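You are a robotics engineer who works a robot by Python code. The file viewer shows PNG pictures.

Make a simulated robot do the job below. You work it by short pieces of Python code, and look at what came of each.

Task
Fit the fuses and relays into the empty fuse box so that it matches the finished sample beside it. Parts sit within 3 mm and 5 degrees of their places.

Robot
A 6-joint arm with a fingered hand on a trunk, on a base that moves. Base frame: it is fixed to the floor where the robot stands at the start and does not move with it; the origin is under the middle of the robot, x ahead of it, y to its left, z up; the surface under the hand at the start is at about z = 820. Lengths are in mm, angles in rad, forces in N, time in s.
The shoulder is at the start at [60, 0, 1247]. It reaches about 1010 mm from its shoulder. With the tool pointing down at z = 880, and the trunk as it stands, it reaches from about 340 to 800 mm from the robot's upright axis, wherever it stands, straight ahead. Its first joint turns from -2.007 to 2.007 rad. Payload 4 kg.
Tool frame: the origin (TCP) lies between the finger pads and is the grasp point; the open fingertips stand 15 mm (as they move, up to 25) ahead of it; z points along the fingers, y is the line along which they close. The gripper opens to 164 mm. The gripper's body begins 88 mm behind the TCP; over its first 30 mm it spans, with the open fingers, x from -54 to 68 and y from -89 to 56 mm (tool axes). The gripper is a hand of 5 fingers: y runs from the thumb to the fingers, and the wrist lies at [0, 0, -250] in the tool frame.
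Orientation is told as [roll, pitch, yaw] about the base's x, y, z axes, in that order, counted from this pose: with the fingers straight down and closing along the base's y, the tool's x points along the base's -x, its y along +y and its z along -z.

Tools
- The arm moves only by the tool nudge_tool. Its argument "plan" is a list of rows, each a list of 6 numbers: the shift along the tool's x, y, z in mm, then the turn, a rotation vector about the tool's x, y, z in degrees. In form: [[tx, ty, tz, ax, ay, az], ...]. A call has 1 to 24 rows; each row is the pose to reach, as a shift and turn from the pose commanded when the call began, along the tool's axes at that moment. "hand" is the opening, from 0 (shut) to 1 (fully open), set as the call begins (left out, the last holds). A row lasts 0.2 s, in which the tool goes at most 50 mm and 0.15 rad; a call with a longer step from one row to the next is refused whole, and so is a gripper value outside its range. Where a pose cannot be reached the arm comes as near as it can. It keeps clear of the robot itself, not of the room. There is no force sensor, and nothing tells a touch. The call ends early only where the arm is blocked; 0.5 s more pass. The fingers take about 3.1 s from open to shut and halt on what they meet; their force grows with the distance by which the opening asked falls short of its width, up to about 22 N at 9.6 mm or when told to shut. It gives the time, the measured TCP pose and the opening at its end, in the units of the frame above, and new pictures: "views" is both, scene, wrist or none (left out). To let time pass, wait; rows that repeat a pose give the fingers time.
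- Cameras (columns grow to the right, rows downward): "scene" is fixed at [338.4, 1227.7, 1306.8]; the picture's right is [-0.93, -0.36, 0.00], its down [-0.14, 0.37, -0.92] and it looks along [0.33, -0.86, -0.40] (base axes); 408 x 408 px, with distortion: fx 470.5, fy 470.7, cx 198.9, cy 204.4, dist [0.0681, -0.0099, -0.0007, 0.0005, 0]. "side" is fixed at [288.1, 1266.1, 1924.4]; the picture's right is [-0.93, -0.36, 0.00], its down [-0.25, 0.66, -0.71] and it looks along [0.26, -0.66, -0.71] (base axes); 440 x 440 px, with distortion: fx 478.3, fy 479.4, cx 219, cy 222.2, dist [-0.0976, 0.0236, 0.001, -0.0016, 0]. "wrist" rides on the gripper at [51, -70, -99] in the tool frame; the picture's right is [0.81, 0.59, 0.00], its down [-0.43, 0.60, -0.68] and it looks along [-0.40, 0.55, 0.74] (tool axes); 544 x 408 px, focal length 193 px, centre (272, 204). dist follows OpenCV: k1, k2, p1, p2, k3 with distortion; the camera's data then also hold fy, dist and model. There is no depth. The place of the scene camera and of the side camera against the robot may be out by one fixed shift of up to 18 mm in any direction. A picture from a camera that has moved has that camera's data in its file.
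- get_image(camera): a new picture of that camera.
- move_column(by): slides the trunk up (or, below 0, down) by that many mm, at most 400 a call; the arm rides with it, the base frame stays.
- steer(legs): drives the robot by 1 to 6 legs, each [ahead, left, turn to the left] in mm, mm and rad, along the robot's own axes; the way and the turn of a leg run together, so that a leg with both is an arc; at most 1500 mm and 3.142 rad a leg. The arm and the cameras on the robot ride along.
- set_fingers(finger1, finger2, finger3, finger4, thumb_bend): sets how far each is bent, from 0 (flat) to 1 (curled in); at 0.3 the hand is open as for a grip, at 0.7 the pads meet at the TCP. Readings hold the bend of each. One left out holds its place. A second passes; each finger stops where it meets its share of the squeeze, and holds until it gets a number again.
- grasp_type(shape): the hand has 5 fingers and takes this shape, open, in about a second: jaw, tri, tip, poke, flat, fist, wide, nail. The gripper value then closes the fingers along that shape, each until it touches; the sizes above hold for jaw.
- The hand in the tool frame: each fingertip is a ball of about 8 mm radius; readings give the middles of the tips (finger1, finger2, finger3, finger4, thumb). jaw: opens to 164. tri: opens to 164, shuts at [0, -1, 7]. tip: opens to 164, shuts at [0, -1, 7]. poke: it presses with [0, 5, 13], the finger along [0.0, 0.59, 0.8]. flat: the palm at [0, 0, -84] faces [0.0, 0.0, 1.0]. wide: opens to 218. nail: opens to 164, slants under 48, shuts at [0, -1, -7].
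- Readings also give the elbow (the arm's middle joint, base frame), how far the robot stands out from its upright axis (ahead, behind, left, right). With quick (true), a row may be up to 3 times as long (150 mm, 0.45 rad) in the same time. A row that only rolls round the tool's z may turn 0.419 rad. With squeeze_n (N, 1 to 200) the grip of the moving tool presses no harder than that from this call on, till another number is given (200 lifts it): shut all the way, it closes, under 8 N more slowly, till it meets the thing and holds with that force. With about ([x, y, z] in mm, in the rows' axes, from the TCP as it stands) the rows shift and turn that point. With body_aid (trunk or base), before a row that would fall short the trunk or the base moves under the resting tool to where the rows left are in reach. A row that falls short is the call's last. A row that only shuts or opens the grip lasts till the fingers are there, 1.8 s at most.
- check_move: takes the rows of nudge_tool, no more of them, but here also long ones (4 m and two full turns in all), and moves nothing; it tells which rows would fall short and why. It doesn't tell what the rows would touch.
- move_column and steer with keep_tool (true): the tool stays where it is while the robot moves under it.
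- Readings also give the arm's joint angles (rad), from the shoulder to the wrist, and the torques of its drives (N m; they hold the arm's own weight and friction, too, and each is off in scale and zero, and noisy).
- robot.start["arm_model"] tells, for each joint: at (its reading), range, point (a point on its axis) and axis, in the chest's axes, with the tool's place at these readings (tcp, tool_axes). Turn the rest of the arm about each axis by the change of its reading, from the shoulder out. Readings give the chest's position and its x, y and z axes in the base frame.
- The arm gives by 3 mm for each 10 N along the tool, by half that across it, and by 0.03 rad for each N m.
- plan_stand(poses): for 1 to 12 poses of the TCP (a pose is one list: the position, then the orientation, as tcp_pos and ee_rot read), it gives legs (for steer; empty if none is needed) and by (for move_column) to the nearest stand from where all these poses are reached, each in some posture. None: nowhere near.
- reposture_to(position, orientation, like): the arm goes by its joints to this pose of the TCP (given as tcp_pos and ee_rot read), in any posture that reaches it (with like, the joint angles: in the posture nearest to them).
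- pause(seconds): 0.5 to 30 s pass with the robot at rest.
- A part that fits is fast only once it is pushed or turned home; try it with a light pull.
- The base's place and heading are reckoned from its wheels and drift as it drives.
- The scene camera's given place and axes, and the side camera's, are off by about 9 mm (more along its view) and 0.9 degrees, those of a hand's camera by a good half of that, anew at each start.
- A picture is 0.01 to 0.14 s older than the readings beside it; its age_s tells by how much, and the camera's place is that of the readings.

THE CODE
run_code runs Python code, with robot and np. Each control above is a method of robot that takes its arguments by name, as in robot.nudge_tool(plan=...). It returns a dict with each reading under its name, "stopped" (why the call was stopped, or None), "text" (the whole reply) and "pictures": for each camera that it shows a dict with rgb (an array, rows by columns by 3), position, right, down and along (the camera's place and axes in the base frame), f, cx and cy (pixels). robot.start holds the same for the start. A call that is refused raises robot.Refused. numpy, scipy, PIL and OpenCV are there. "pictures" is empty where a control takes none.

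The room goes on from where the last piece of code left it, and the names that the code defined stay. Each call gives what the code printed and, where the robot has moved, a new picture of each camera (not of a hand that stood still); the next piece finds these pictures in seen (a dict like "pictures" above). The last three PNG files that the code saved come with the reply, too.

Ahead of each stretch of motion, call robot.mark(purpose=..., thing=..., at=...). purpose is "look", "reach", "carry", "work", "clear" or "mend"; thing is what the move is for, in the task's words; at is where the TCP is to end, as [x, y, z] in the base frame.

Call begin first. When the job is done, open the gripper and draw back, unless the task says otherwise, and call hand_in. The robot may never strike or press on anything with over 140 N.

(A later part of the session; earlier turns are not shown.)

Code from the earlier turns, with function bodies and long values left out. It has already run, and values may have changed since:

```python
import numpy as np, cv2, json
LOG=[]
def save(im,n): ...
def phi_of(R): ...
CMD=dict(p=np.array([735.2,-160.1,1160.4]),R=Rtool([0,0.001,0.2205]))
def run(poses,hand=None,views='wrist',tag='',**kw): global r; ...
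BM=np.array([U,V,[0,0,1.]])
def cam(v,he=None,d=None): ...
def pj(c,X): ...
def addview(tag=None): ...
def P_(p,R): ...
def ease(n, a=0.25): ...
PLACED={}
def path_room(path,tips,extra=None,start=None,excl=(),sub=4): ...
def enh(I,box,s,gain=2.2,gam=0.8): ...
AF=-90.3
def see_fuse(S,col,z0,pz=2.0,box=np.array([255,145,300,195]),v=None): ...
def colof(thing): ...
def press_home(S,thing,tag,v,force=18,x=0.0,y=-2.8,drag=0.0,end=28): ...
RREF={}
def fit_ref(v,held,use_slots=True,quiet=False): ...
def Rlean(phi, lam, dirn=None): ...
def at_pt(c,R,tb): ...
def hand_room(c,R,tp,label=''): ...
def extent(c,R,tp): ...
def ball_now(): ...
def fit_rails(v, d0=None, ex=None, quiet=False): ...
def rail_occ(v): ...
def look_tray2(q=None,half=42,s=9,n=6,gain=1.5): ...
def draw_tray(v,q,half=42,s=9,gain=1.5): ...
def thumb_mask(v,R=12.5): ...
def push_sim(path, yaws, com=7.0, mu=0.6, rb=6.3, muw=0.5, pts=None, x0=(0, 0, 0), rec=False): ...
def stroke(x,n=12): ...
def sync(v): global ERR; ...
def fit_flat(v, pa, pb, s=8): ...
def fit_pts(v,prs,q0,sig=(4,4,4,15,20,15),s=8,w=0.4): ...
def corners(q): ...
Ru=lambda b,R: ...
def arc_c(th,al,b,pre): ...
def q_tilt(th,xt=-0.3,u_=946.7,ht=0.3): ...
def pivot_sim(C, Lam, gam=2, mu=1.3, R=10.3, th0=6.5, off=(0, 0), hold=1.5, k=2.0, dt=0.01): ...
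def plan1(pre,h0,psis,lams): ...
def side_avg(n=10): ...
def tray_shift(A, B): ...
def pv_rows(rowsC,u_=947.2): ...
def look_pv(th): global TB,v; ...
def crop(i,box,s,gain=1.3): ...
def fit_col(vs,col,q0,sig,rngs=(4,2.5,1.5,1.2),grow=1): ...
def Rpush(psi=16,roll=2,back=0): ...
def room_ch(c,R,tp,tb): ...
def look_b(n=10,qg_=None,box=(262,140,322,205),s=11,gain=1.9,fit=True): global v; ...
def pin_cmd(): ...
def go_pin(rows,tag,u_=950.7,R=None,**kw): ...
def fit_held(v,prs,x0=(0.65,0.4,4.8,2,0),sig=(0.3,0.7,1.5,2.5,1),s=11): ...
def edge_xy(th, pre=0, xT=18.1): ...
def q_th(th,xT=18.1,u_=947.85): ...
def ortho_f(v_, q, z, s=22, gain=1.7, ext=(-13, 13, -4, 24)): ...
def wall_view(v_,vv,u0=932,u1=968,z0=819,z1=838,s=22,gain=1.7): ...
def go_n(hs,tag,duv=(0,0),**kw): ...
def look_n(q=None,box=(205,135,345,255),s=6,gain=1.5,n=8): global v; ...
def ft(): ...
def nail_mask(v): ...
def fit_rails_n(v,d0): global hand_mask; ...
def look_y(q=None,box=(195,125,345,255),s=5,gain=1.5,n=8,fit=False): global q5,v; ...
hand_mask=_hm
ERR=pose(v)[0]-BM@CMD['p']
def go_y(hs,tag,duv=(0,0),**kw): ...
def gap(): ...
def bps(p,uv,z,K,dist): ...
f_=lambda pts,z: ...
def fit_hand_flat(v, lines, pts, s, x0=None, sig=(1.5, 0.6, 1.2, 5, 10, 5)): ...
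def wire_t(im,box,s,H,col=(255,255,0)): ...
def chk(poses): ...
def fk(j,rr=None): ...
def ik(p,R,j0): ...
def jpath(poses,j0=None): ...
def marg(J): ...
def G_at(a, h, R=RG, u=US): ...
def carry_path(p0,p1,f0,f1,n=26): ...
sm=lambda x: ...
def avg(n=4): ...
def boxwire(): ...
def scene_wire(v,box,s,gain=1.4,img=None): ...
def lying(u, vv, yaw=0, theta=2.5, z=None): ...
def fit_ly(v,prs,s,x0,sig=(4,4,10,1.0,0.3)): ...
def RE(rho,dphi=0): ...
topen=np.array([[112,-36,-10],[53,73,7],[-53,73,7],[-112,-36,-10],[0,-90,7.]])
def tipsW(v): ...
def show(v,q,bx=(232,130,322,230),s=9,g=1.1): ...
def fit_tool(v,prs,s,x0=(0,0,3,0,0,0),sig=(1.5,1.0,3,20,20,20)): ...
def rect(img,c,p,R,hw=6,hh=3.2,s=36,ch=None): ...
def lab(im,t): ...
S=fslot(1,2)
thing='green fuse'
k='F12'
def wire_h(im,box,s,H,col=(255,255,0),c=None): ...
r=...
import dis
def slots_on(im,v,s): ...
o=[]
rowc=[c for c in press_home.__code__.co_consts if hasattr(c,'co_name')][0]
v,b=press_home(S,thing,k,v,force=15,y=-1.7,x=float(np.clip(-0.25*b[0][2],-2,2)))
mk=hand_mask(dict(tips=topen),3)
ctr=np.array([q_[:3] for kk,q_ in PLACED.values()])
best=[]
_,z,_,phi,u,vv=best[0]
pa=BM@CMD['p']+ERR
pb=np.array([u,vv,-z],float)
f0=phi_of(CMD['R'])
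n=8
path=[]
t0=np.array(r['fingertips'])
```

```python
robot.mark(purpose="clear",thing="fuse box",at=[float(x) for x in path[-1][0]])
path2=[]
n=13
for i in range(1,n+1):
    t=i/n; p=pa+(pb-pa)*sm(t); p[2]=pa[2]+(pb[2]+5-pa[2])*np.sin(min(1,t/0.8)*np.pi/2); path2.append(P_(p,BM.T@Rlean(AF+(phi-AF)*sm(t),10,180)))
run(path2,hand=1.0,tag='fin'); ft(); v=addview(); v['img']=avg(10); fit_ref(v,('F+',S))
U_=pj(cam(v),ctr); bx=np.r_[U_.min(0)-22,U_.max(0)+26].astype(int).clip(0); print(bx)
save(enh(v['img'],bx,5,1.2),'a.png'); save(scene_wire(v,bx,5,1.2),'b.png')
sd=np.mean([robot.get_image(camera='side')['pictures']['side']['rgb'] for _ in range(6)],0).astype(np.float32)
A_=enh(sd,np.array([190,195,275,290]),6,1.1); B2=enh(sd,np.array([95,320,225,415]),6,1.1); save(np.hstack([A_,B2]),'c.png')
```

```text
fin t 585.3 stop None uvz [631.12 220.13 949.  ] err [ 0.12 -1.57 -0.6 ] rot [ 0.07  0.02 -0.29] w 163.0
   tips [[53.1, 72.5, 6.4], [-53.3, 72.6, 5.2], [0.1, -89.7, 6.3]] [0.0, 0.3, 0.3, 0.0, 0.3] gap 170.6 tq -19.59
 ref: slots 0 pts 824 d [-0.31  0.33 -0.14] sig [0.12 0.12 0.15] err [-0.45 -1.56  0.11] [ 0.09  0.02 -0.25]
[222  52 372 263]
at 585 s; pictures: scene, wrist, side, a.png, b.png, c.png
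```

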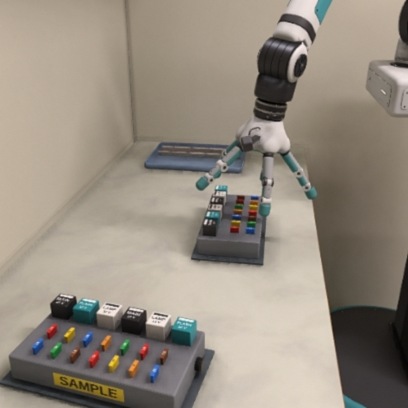

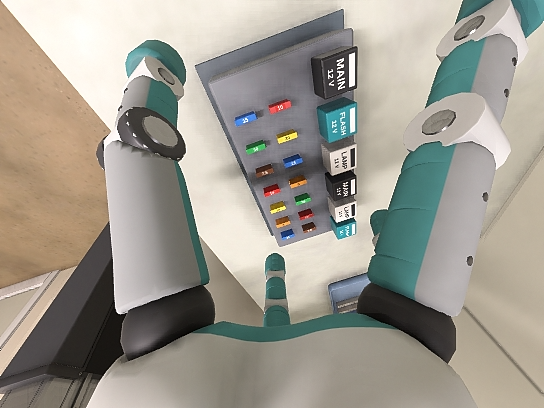

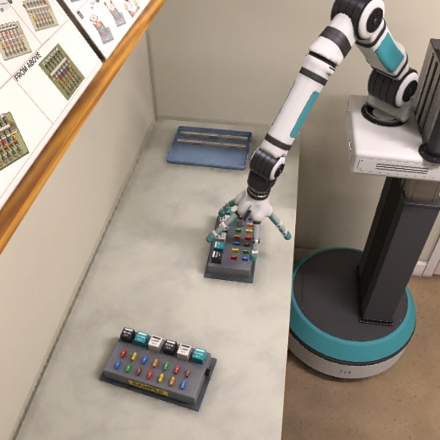

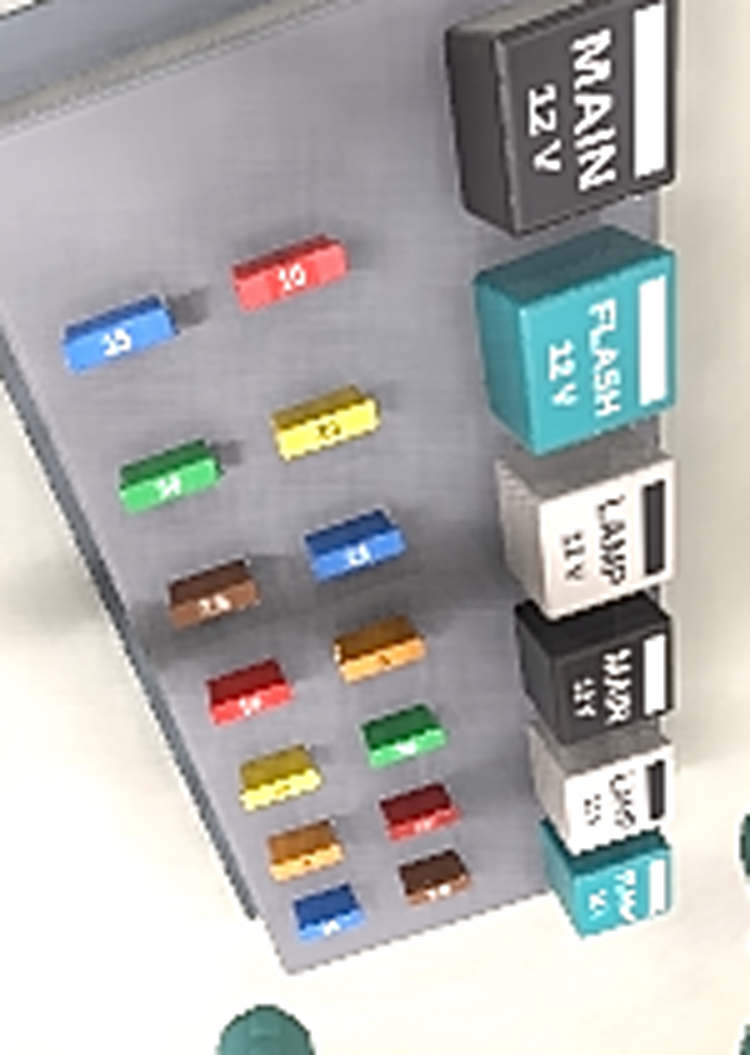

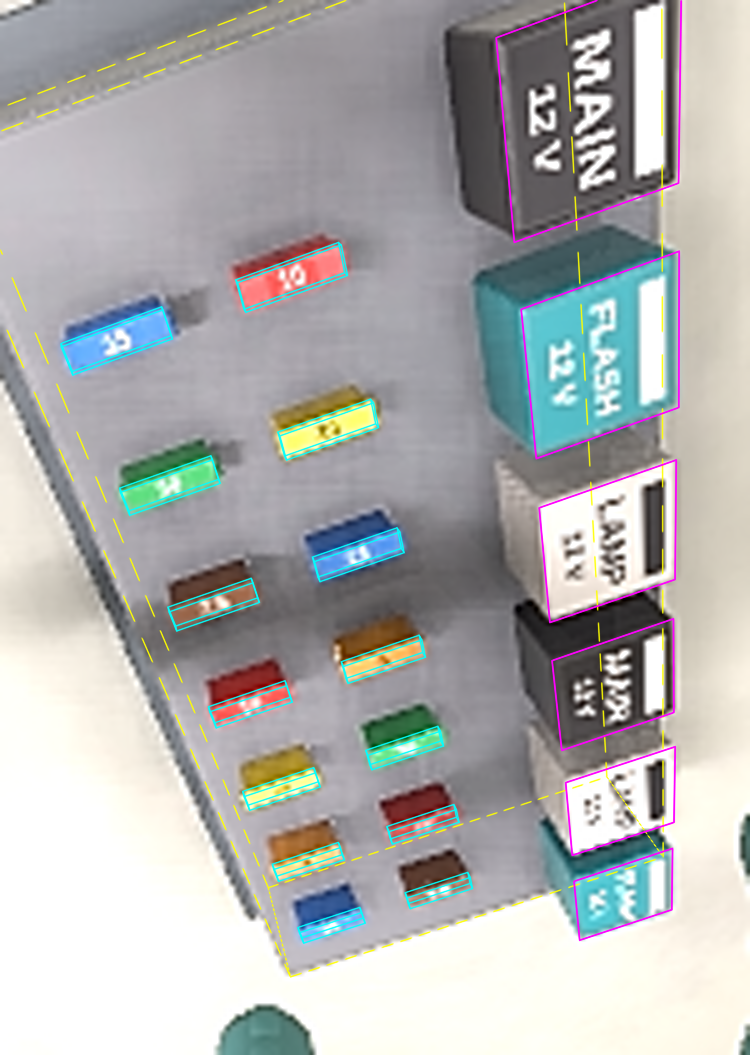

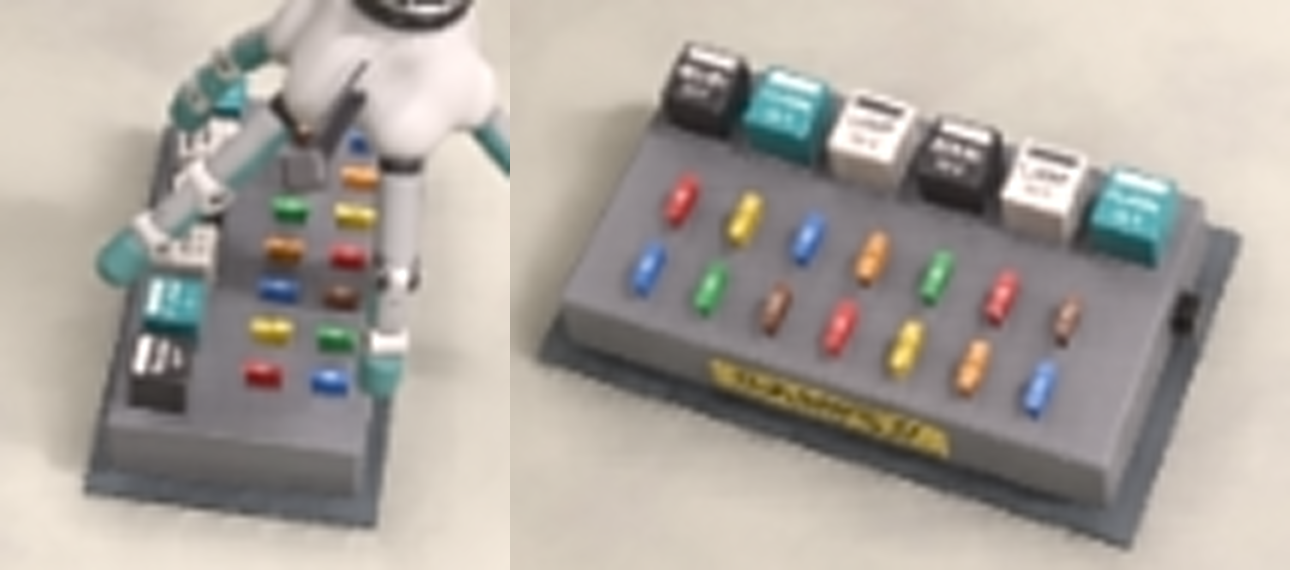

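```python
cols=dict(F01='red',F02='yellow',F03='blue',F04='orange',F05='green',F06='red',F07='brown',F11='blue',F12='green',F13='brown',F14='red',F15='yellow',F16='orange',F17='blue')
for k_,c_ in cols.items():
    print(k_,c_,end='')
    try: see_fuse(PLACED[k_][1],colof(c_+' fuse'),0.0,v=v)
    except Exception as e: print(' n/a',e)
print({k_:(RREF[k_]-PLACED[k_][1]).round(1).tolist() for k_ in RREF})
pa=BM@CMD['p']+ERR; pb=pa+[-50,-30,100]
path=[P_(pa+(pb-pa)*s_,CMD['R']) for s_ in ease(6,0.3)]; print(marg(jpath(path)))
robot.mark(purpose="clear",thing="fuse box",at=[float(x) for x in path[-1][0]])
run(path,tag='end',views='both'); ft()
sd=np.mean([robot.get_image(camera='side')['pictures']['side']['rgb'] for _ in range(4)],0).astype(np.float32); save(enh(sd,np.array([90,110,310,420]),3,1.0),'a.png')
```

```text
F01 red proud 0.25 roll -0.1 pitch 0.1 [-0.  0.] sig [1.12 1.43 1.75] score 19.2 TCP-S [-27.85 -36.13  72.29]
F02 yellow proud -0.36 roll 0.9 pitch -0.4 [-0.07  0.01] sig [0.63 1.01 1.65] score 27.4 TCP-S [-27.72  -8.13  72.29]
F03 blue proud -0.29 roll 1.5 pitch 0.1 [-0.09  0.01] sig [0.49 1.41 1.72] score 23.7 TCP-S [-27.59  19.87  72.29]
F04 orange proud -0.34 roll 0.8 pitch 0.5 [-0.04 -0.  ] sig [0.44 1.62 1.59] score 23.6 TCP-S [-27.45  47.87  72.29]
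F05 green proud -0.04 roll 0.4 pitch 0.6 [0.1  0.01] sig [0.39 2.07 1.81] score 20.2 TCP-S [-27.32  75.87  72.29]
F06 red proud 0.14 roll -1.0 pitch -0.3 [ 0.01 -0.  ] sig [0.39 2.28 1.82] score 21.4 TCP-S [-27.19 103.87  72.29]
F07 brown proud 0.18 roll 0.3 pitch 0.2 [ 0.01 -0.  ] sig [0.36 2.8  1.98] score 18.3 TCP-S [-27.06 131.87  72.29]
F11 blue proud 0.43 roll -0.3 pitch 1.4 [0.02 0.03] sig [0.97 0.96 1.36] score 21.3 TCP-S [  4.15 -36.28  72.29]
F12 green proud -0.37 roll 0.8 pitch 0.2 [-0.01  0.04] sig [0.62 1.01 1.27] score 30.7 TCP-S [ 4.28 -8.28 72.29]
F13 brown proud -0.10 roll 0.3 pitch 0.2 [ 0.04 -0.  ] sig [0.51 1.28 1.4 ] score 24.7 TCP-S [ 4.41 19.72 72.29]
F14 red proud -0.41 roll 0.6 pitch 0.1 [0.07 0.  ] sig [0.42 1.58 1.47] score 25.6 TCP-S [ 4.55 47.72 72.29]
F15 yellow proud -0.07 roll -0.5 pitch -0.6 [-0.01 -0.  ] sig [0.41 1.9  1.64] score 23.4 TCP-S [ 4.68 75.72 72.29]
F16 orange proud 0.08 roll 0.2 pitch -0.3 [-0.03 -0.  ] sig [0.38 2.3  1.9 ] score 21.6 TCP-S [  4.81 103.72  72.29]
F17 blue proud 0.08 roll 0.6 pitch -0.7 [-0.01  0.  ] sig [0.35 2.83 1.94] score 15.8 TCP-S [  4.94 131.72  72.29]
{'R1': [-0.0, 0.0, 0.2, -0.3, 0.3, 0.9], 'R2': [0.1, 0.0, 0.2, 0.5, 0.1, 0.3], 'R3': [-0.1, 0.1, 0.0, -0.0, 0.0, 0.5], 'R4': [-0.1, 0.0, -0.4, 0.6, 0.2, 0.0], 'R5': [-0.2, 0.6, 0.5, 0.1, 0.6, -0.1], 'R6': [-0.2, 0.4, -0.1, 0.4, 1.2, 0.5]}
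[ 62.  37.  28. 149.  44.  41.]
end t 586.9 stop None uvz [ 580.33  189.57 1049.5 ] err [-0.67 -2.13 -0.1 ] rot [ 0.09 -0.03 -0.29] w 163.6
   tips [[53.1, 72.5, 6.4], [-53.3, 72.6, 5.2], [0.1, -89.7, 6.3]] [0.0, 0.3, 0.3, 0.0, 0.3] gap 170.6 tq -15.59
at 587 s; pictures: scene, wrist, side, a.png
```

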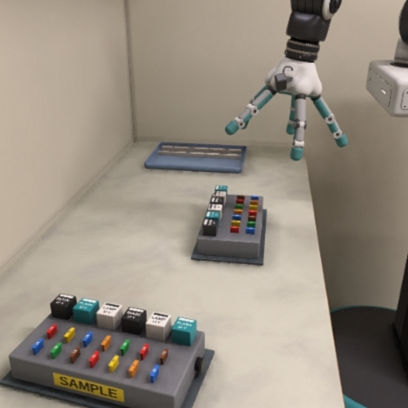

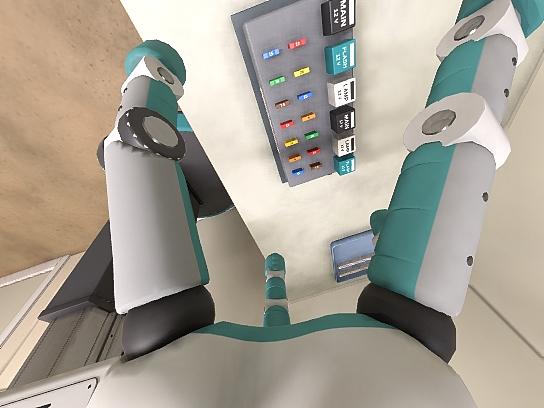

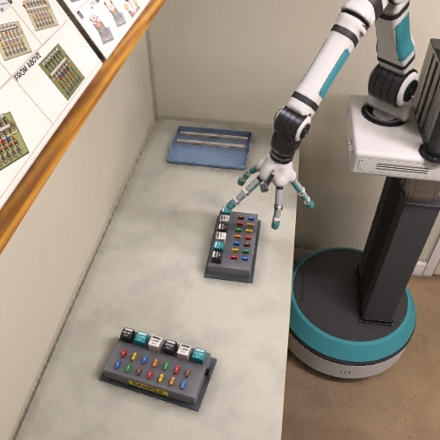

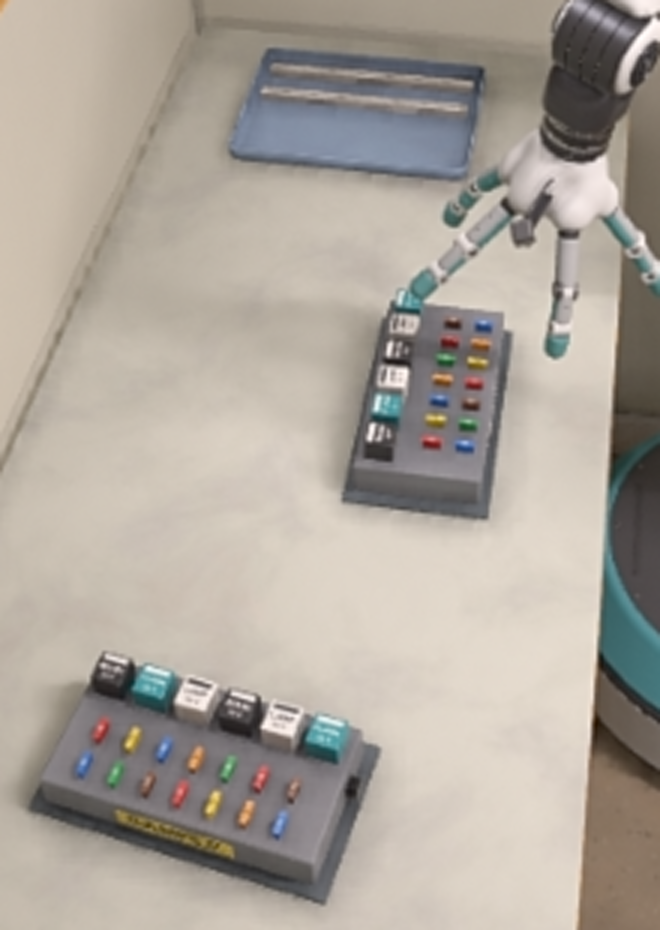

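```python
from PIL import Image
for cam in ["wrist","side","scene"]:
    r = robot.get_image(camera=cam)
    p = r["pictures"][cam]
    im = Image.fromarray(np.asarray(p["rgb"]).astype(np.uint8))
    im = im.resize((im.width*2, im.height*2), Image.LANCZOS)
    im.save(f"final_{cam}.png")
print(r["text"][:800])
```

```text
taken
at 587 s; pictures: final_wrist.png, final_side.png, final_scene.png
```

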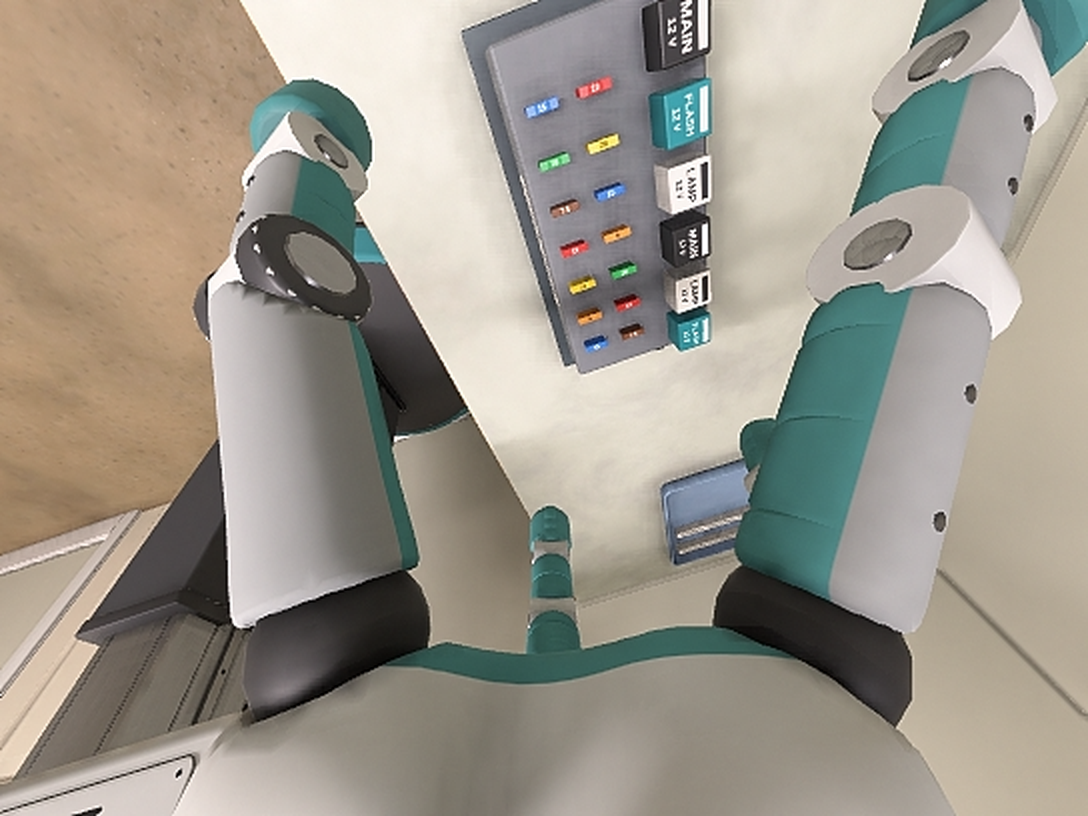

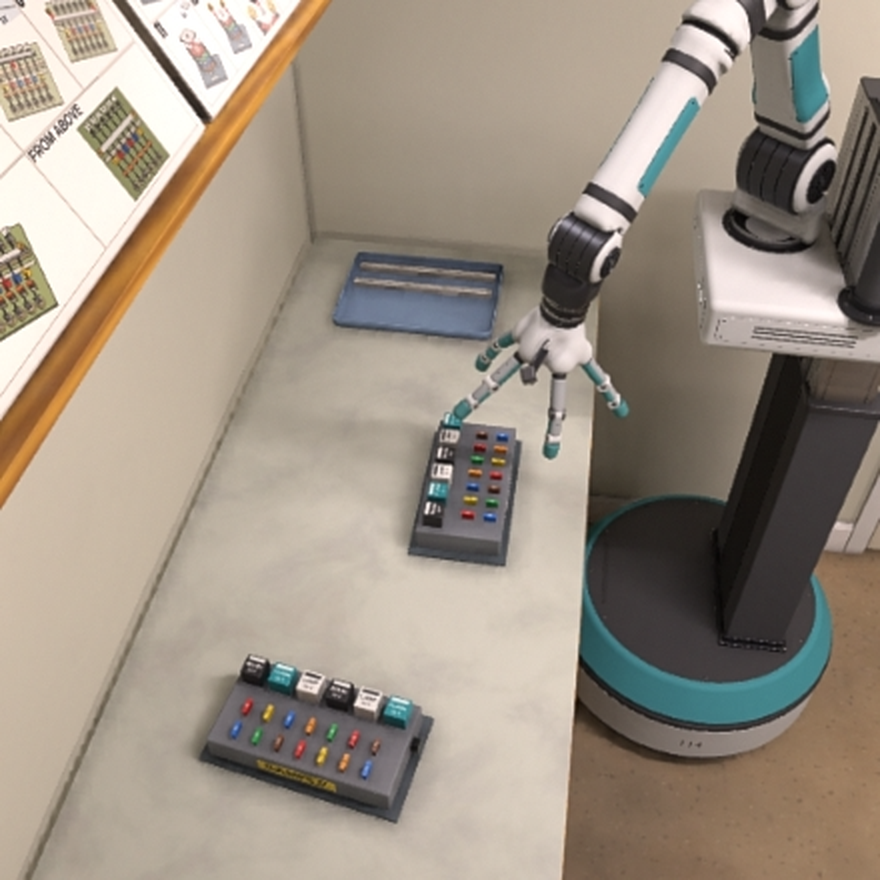

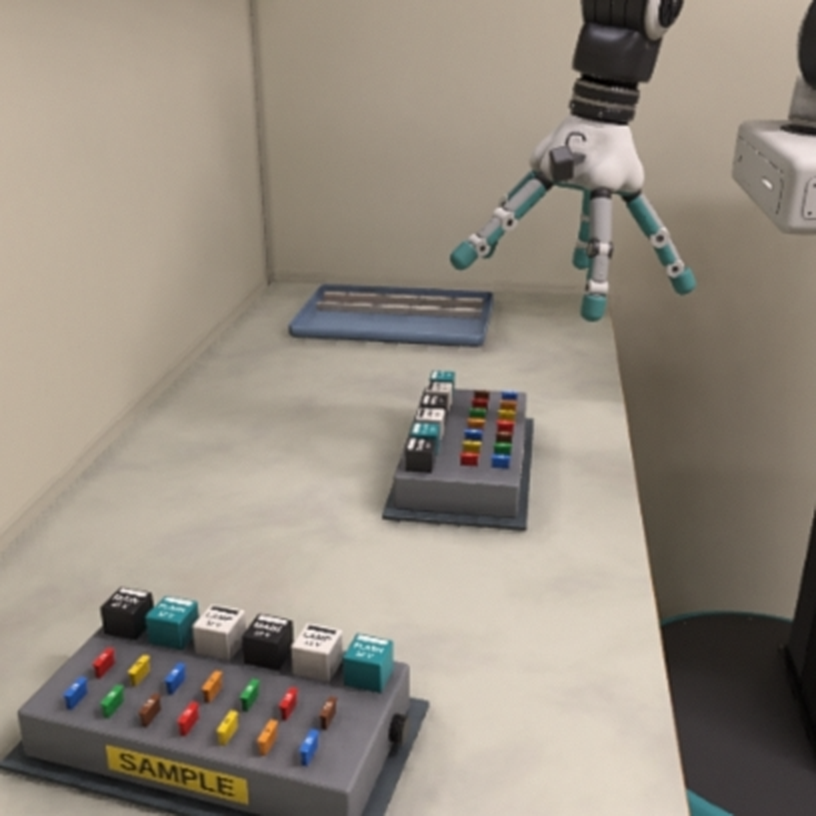

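Request:
hand_in()

```text
Handed in.
```

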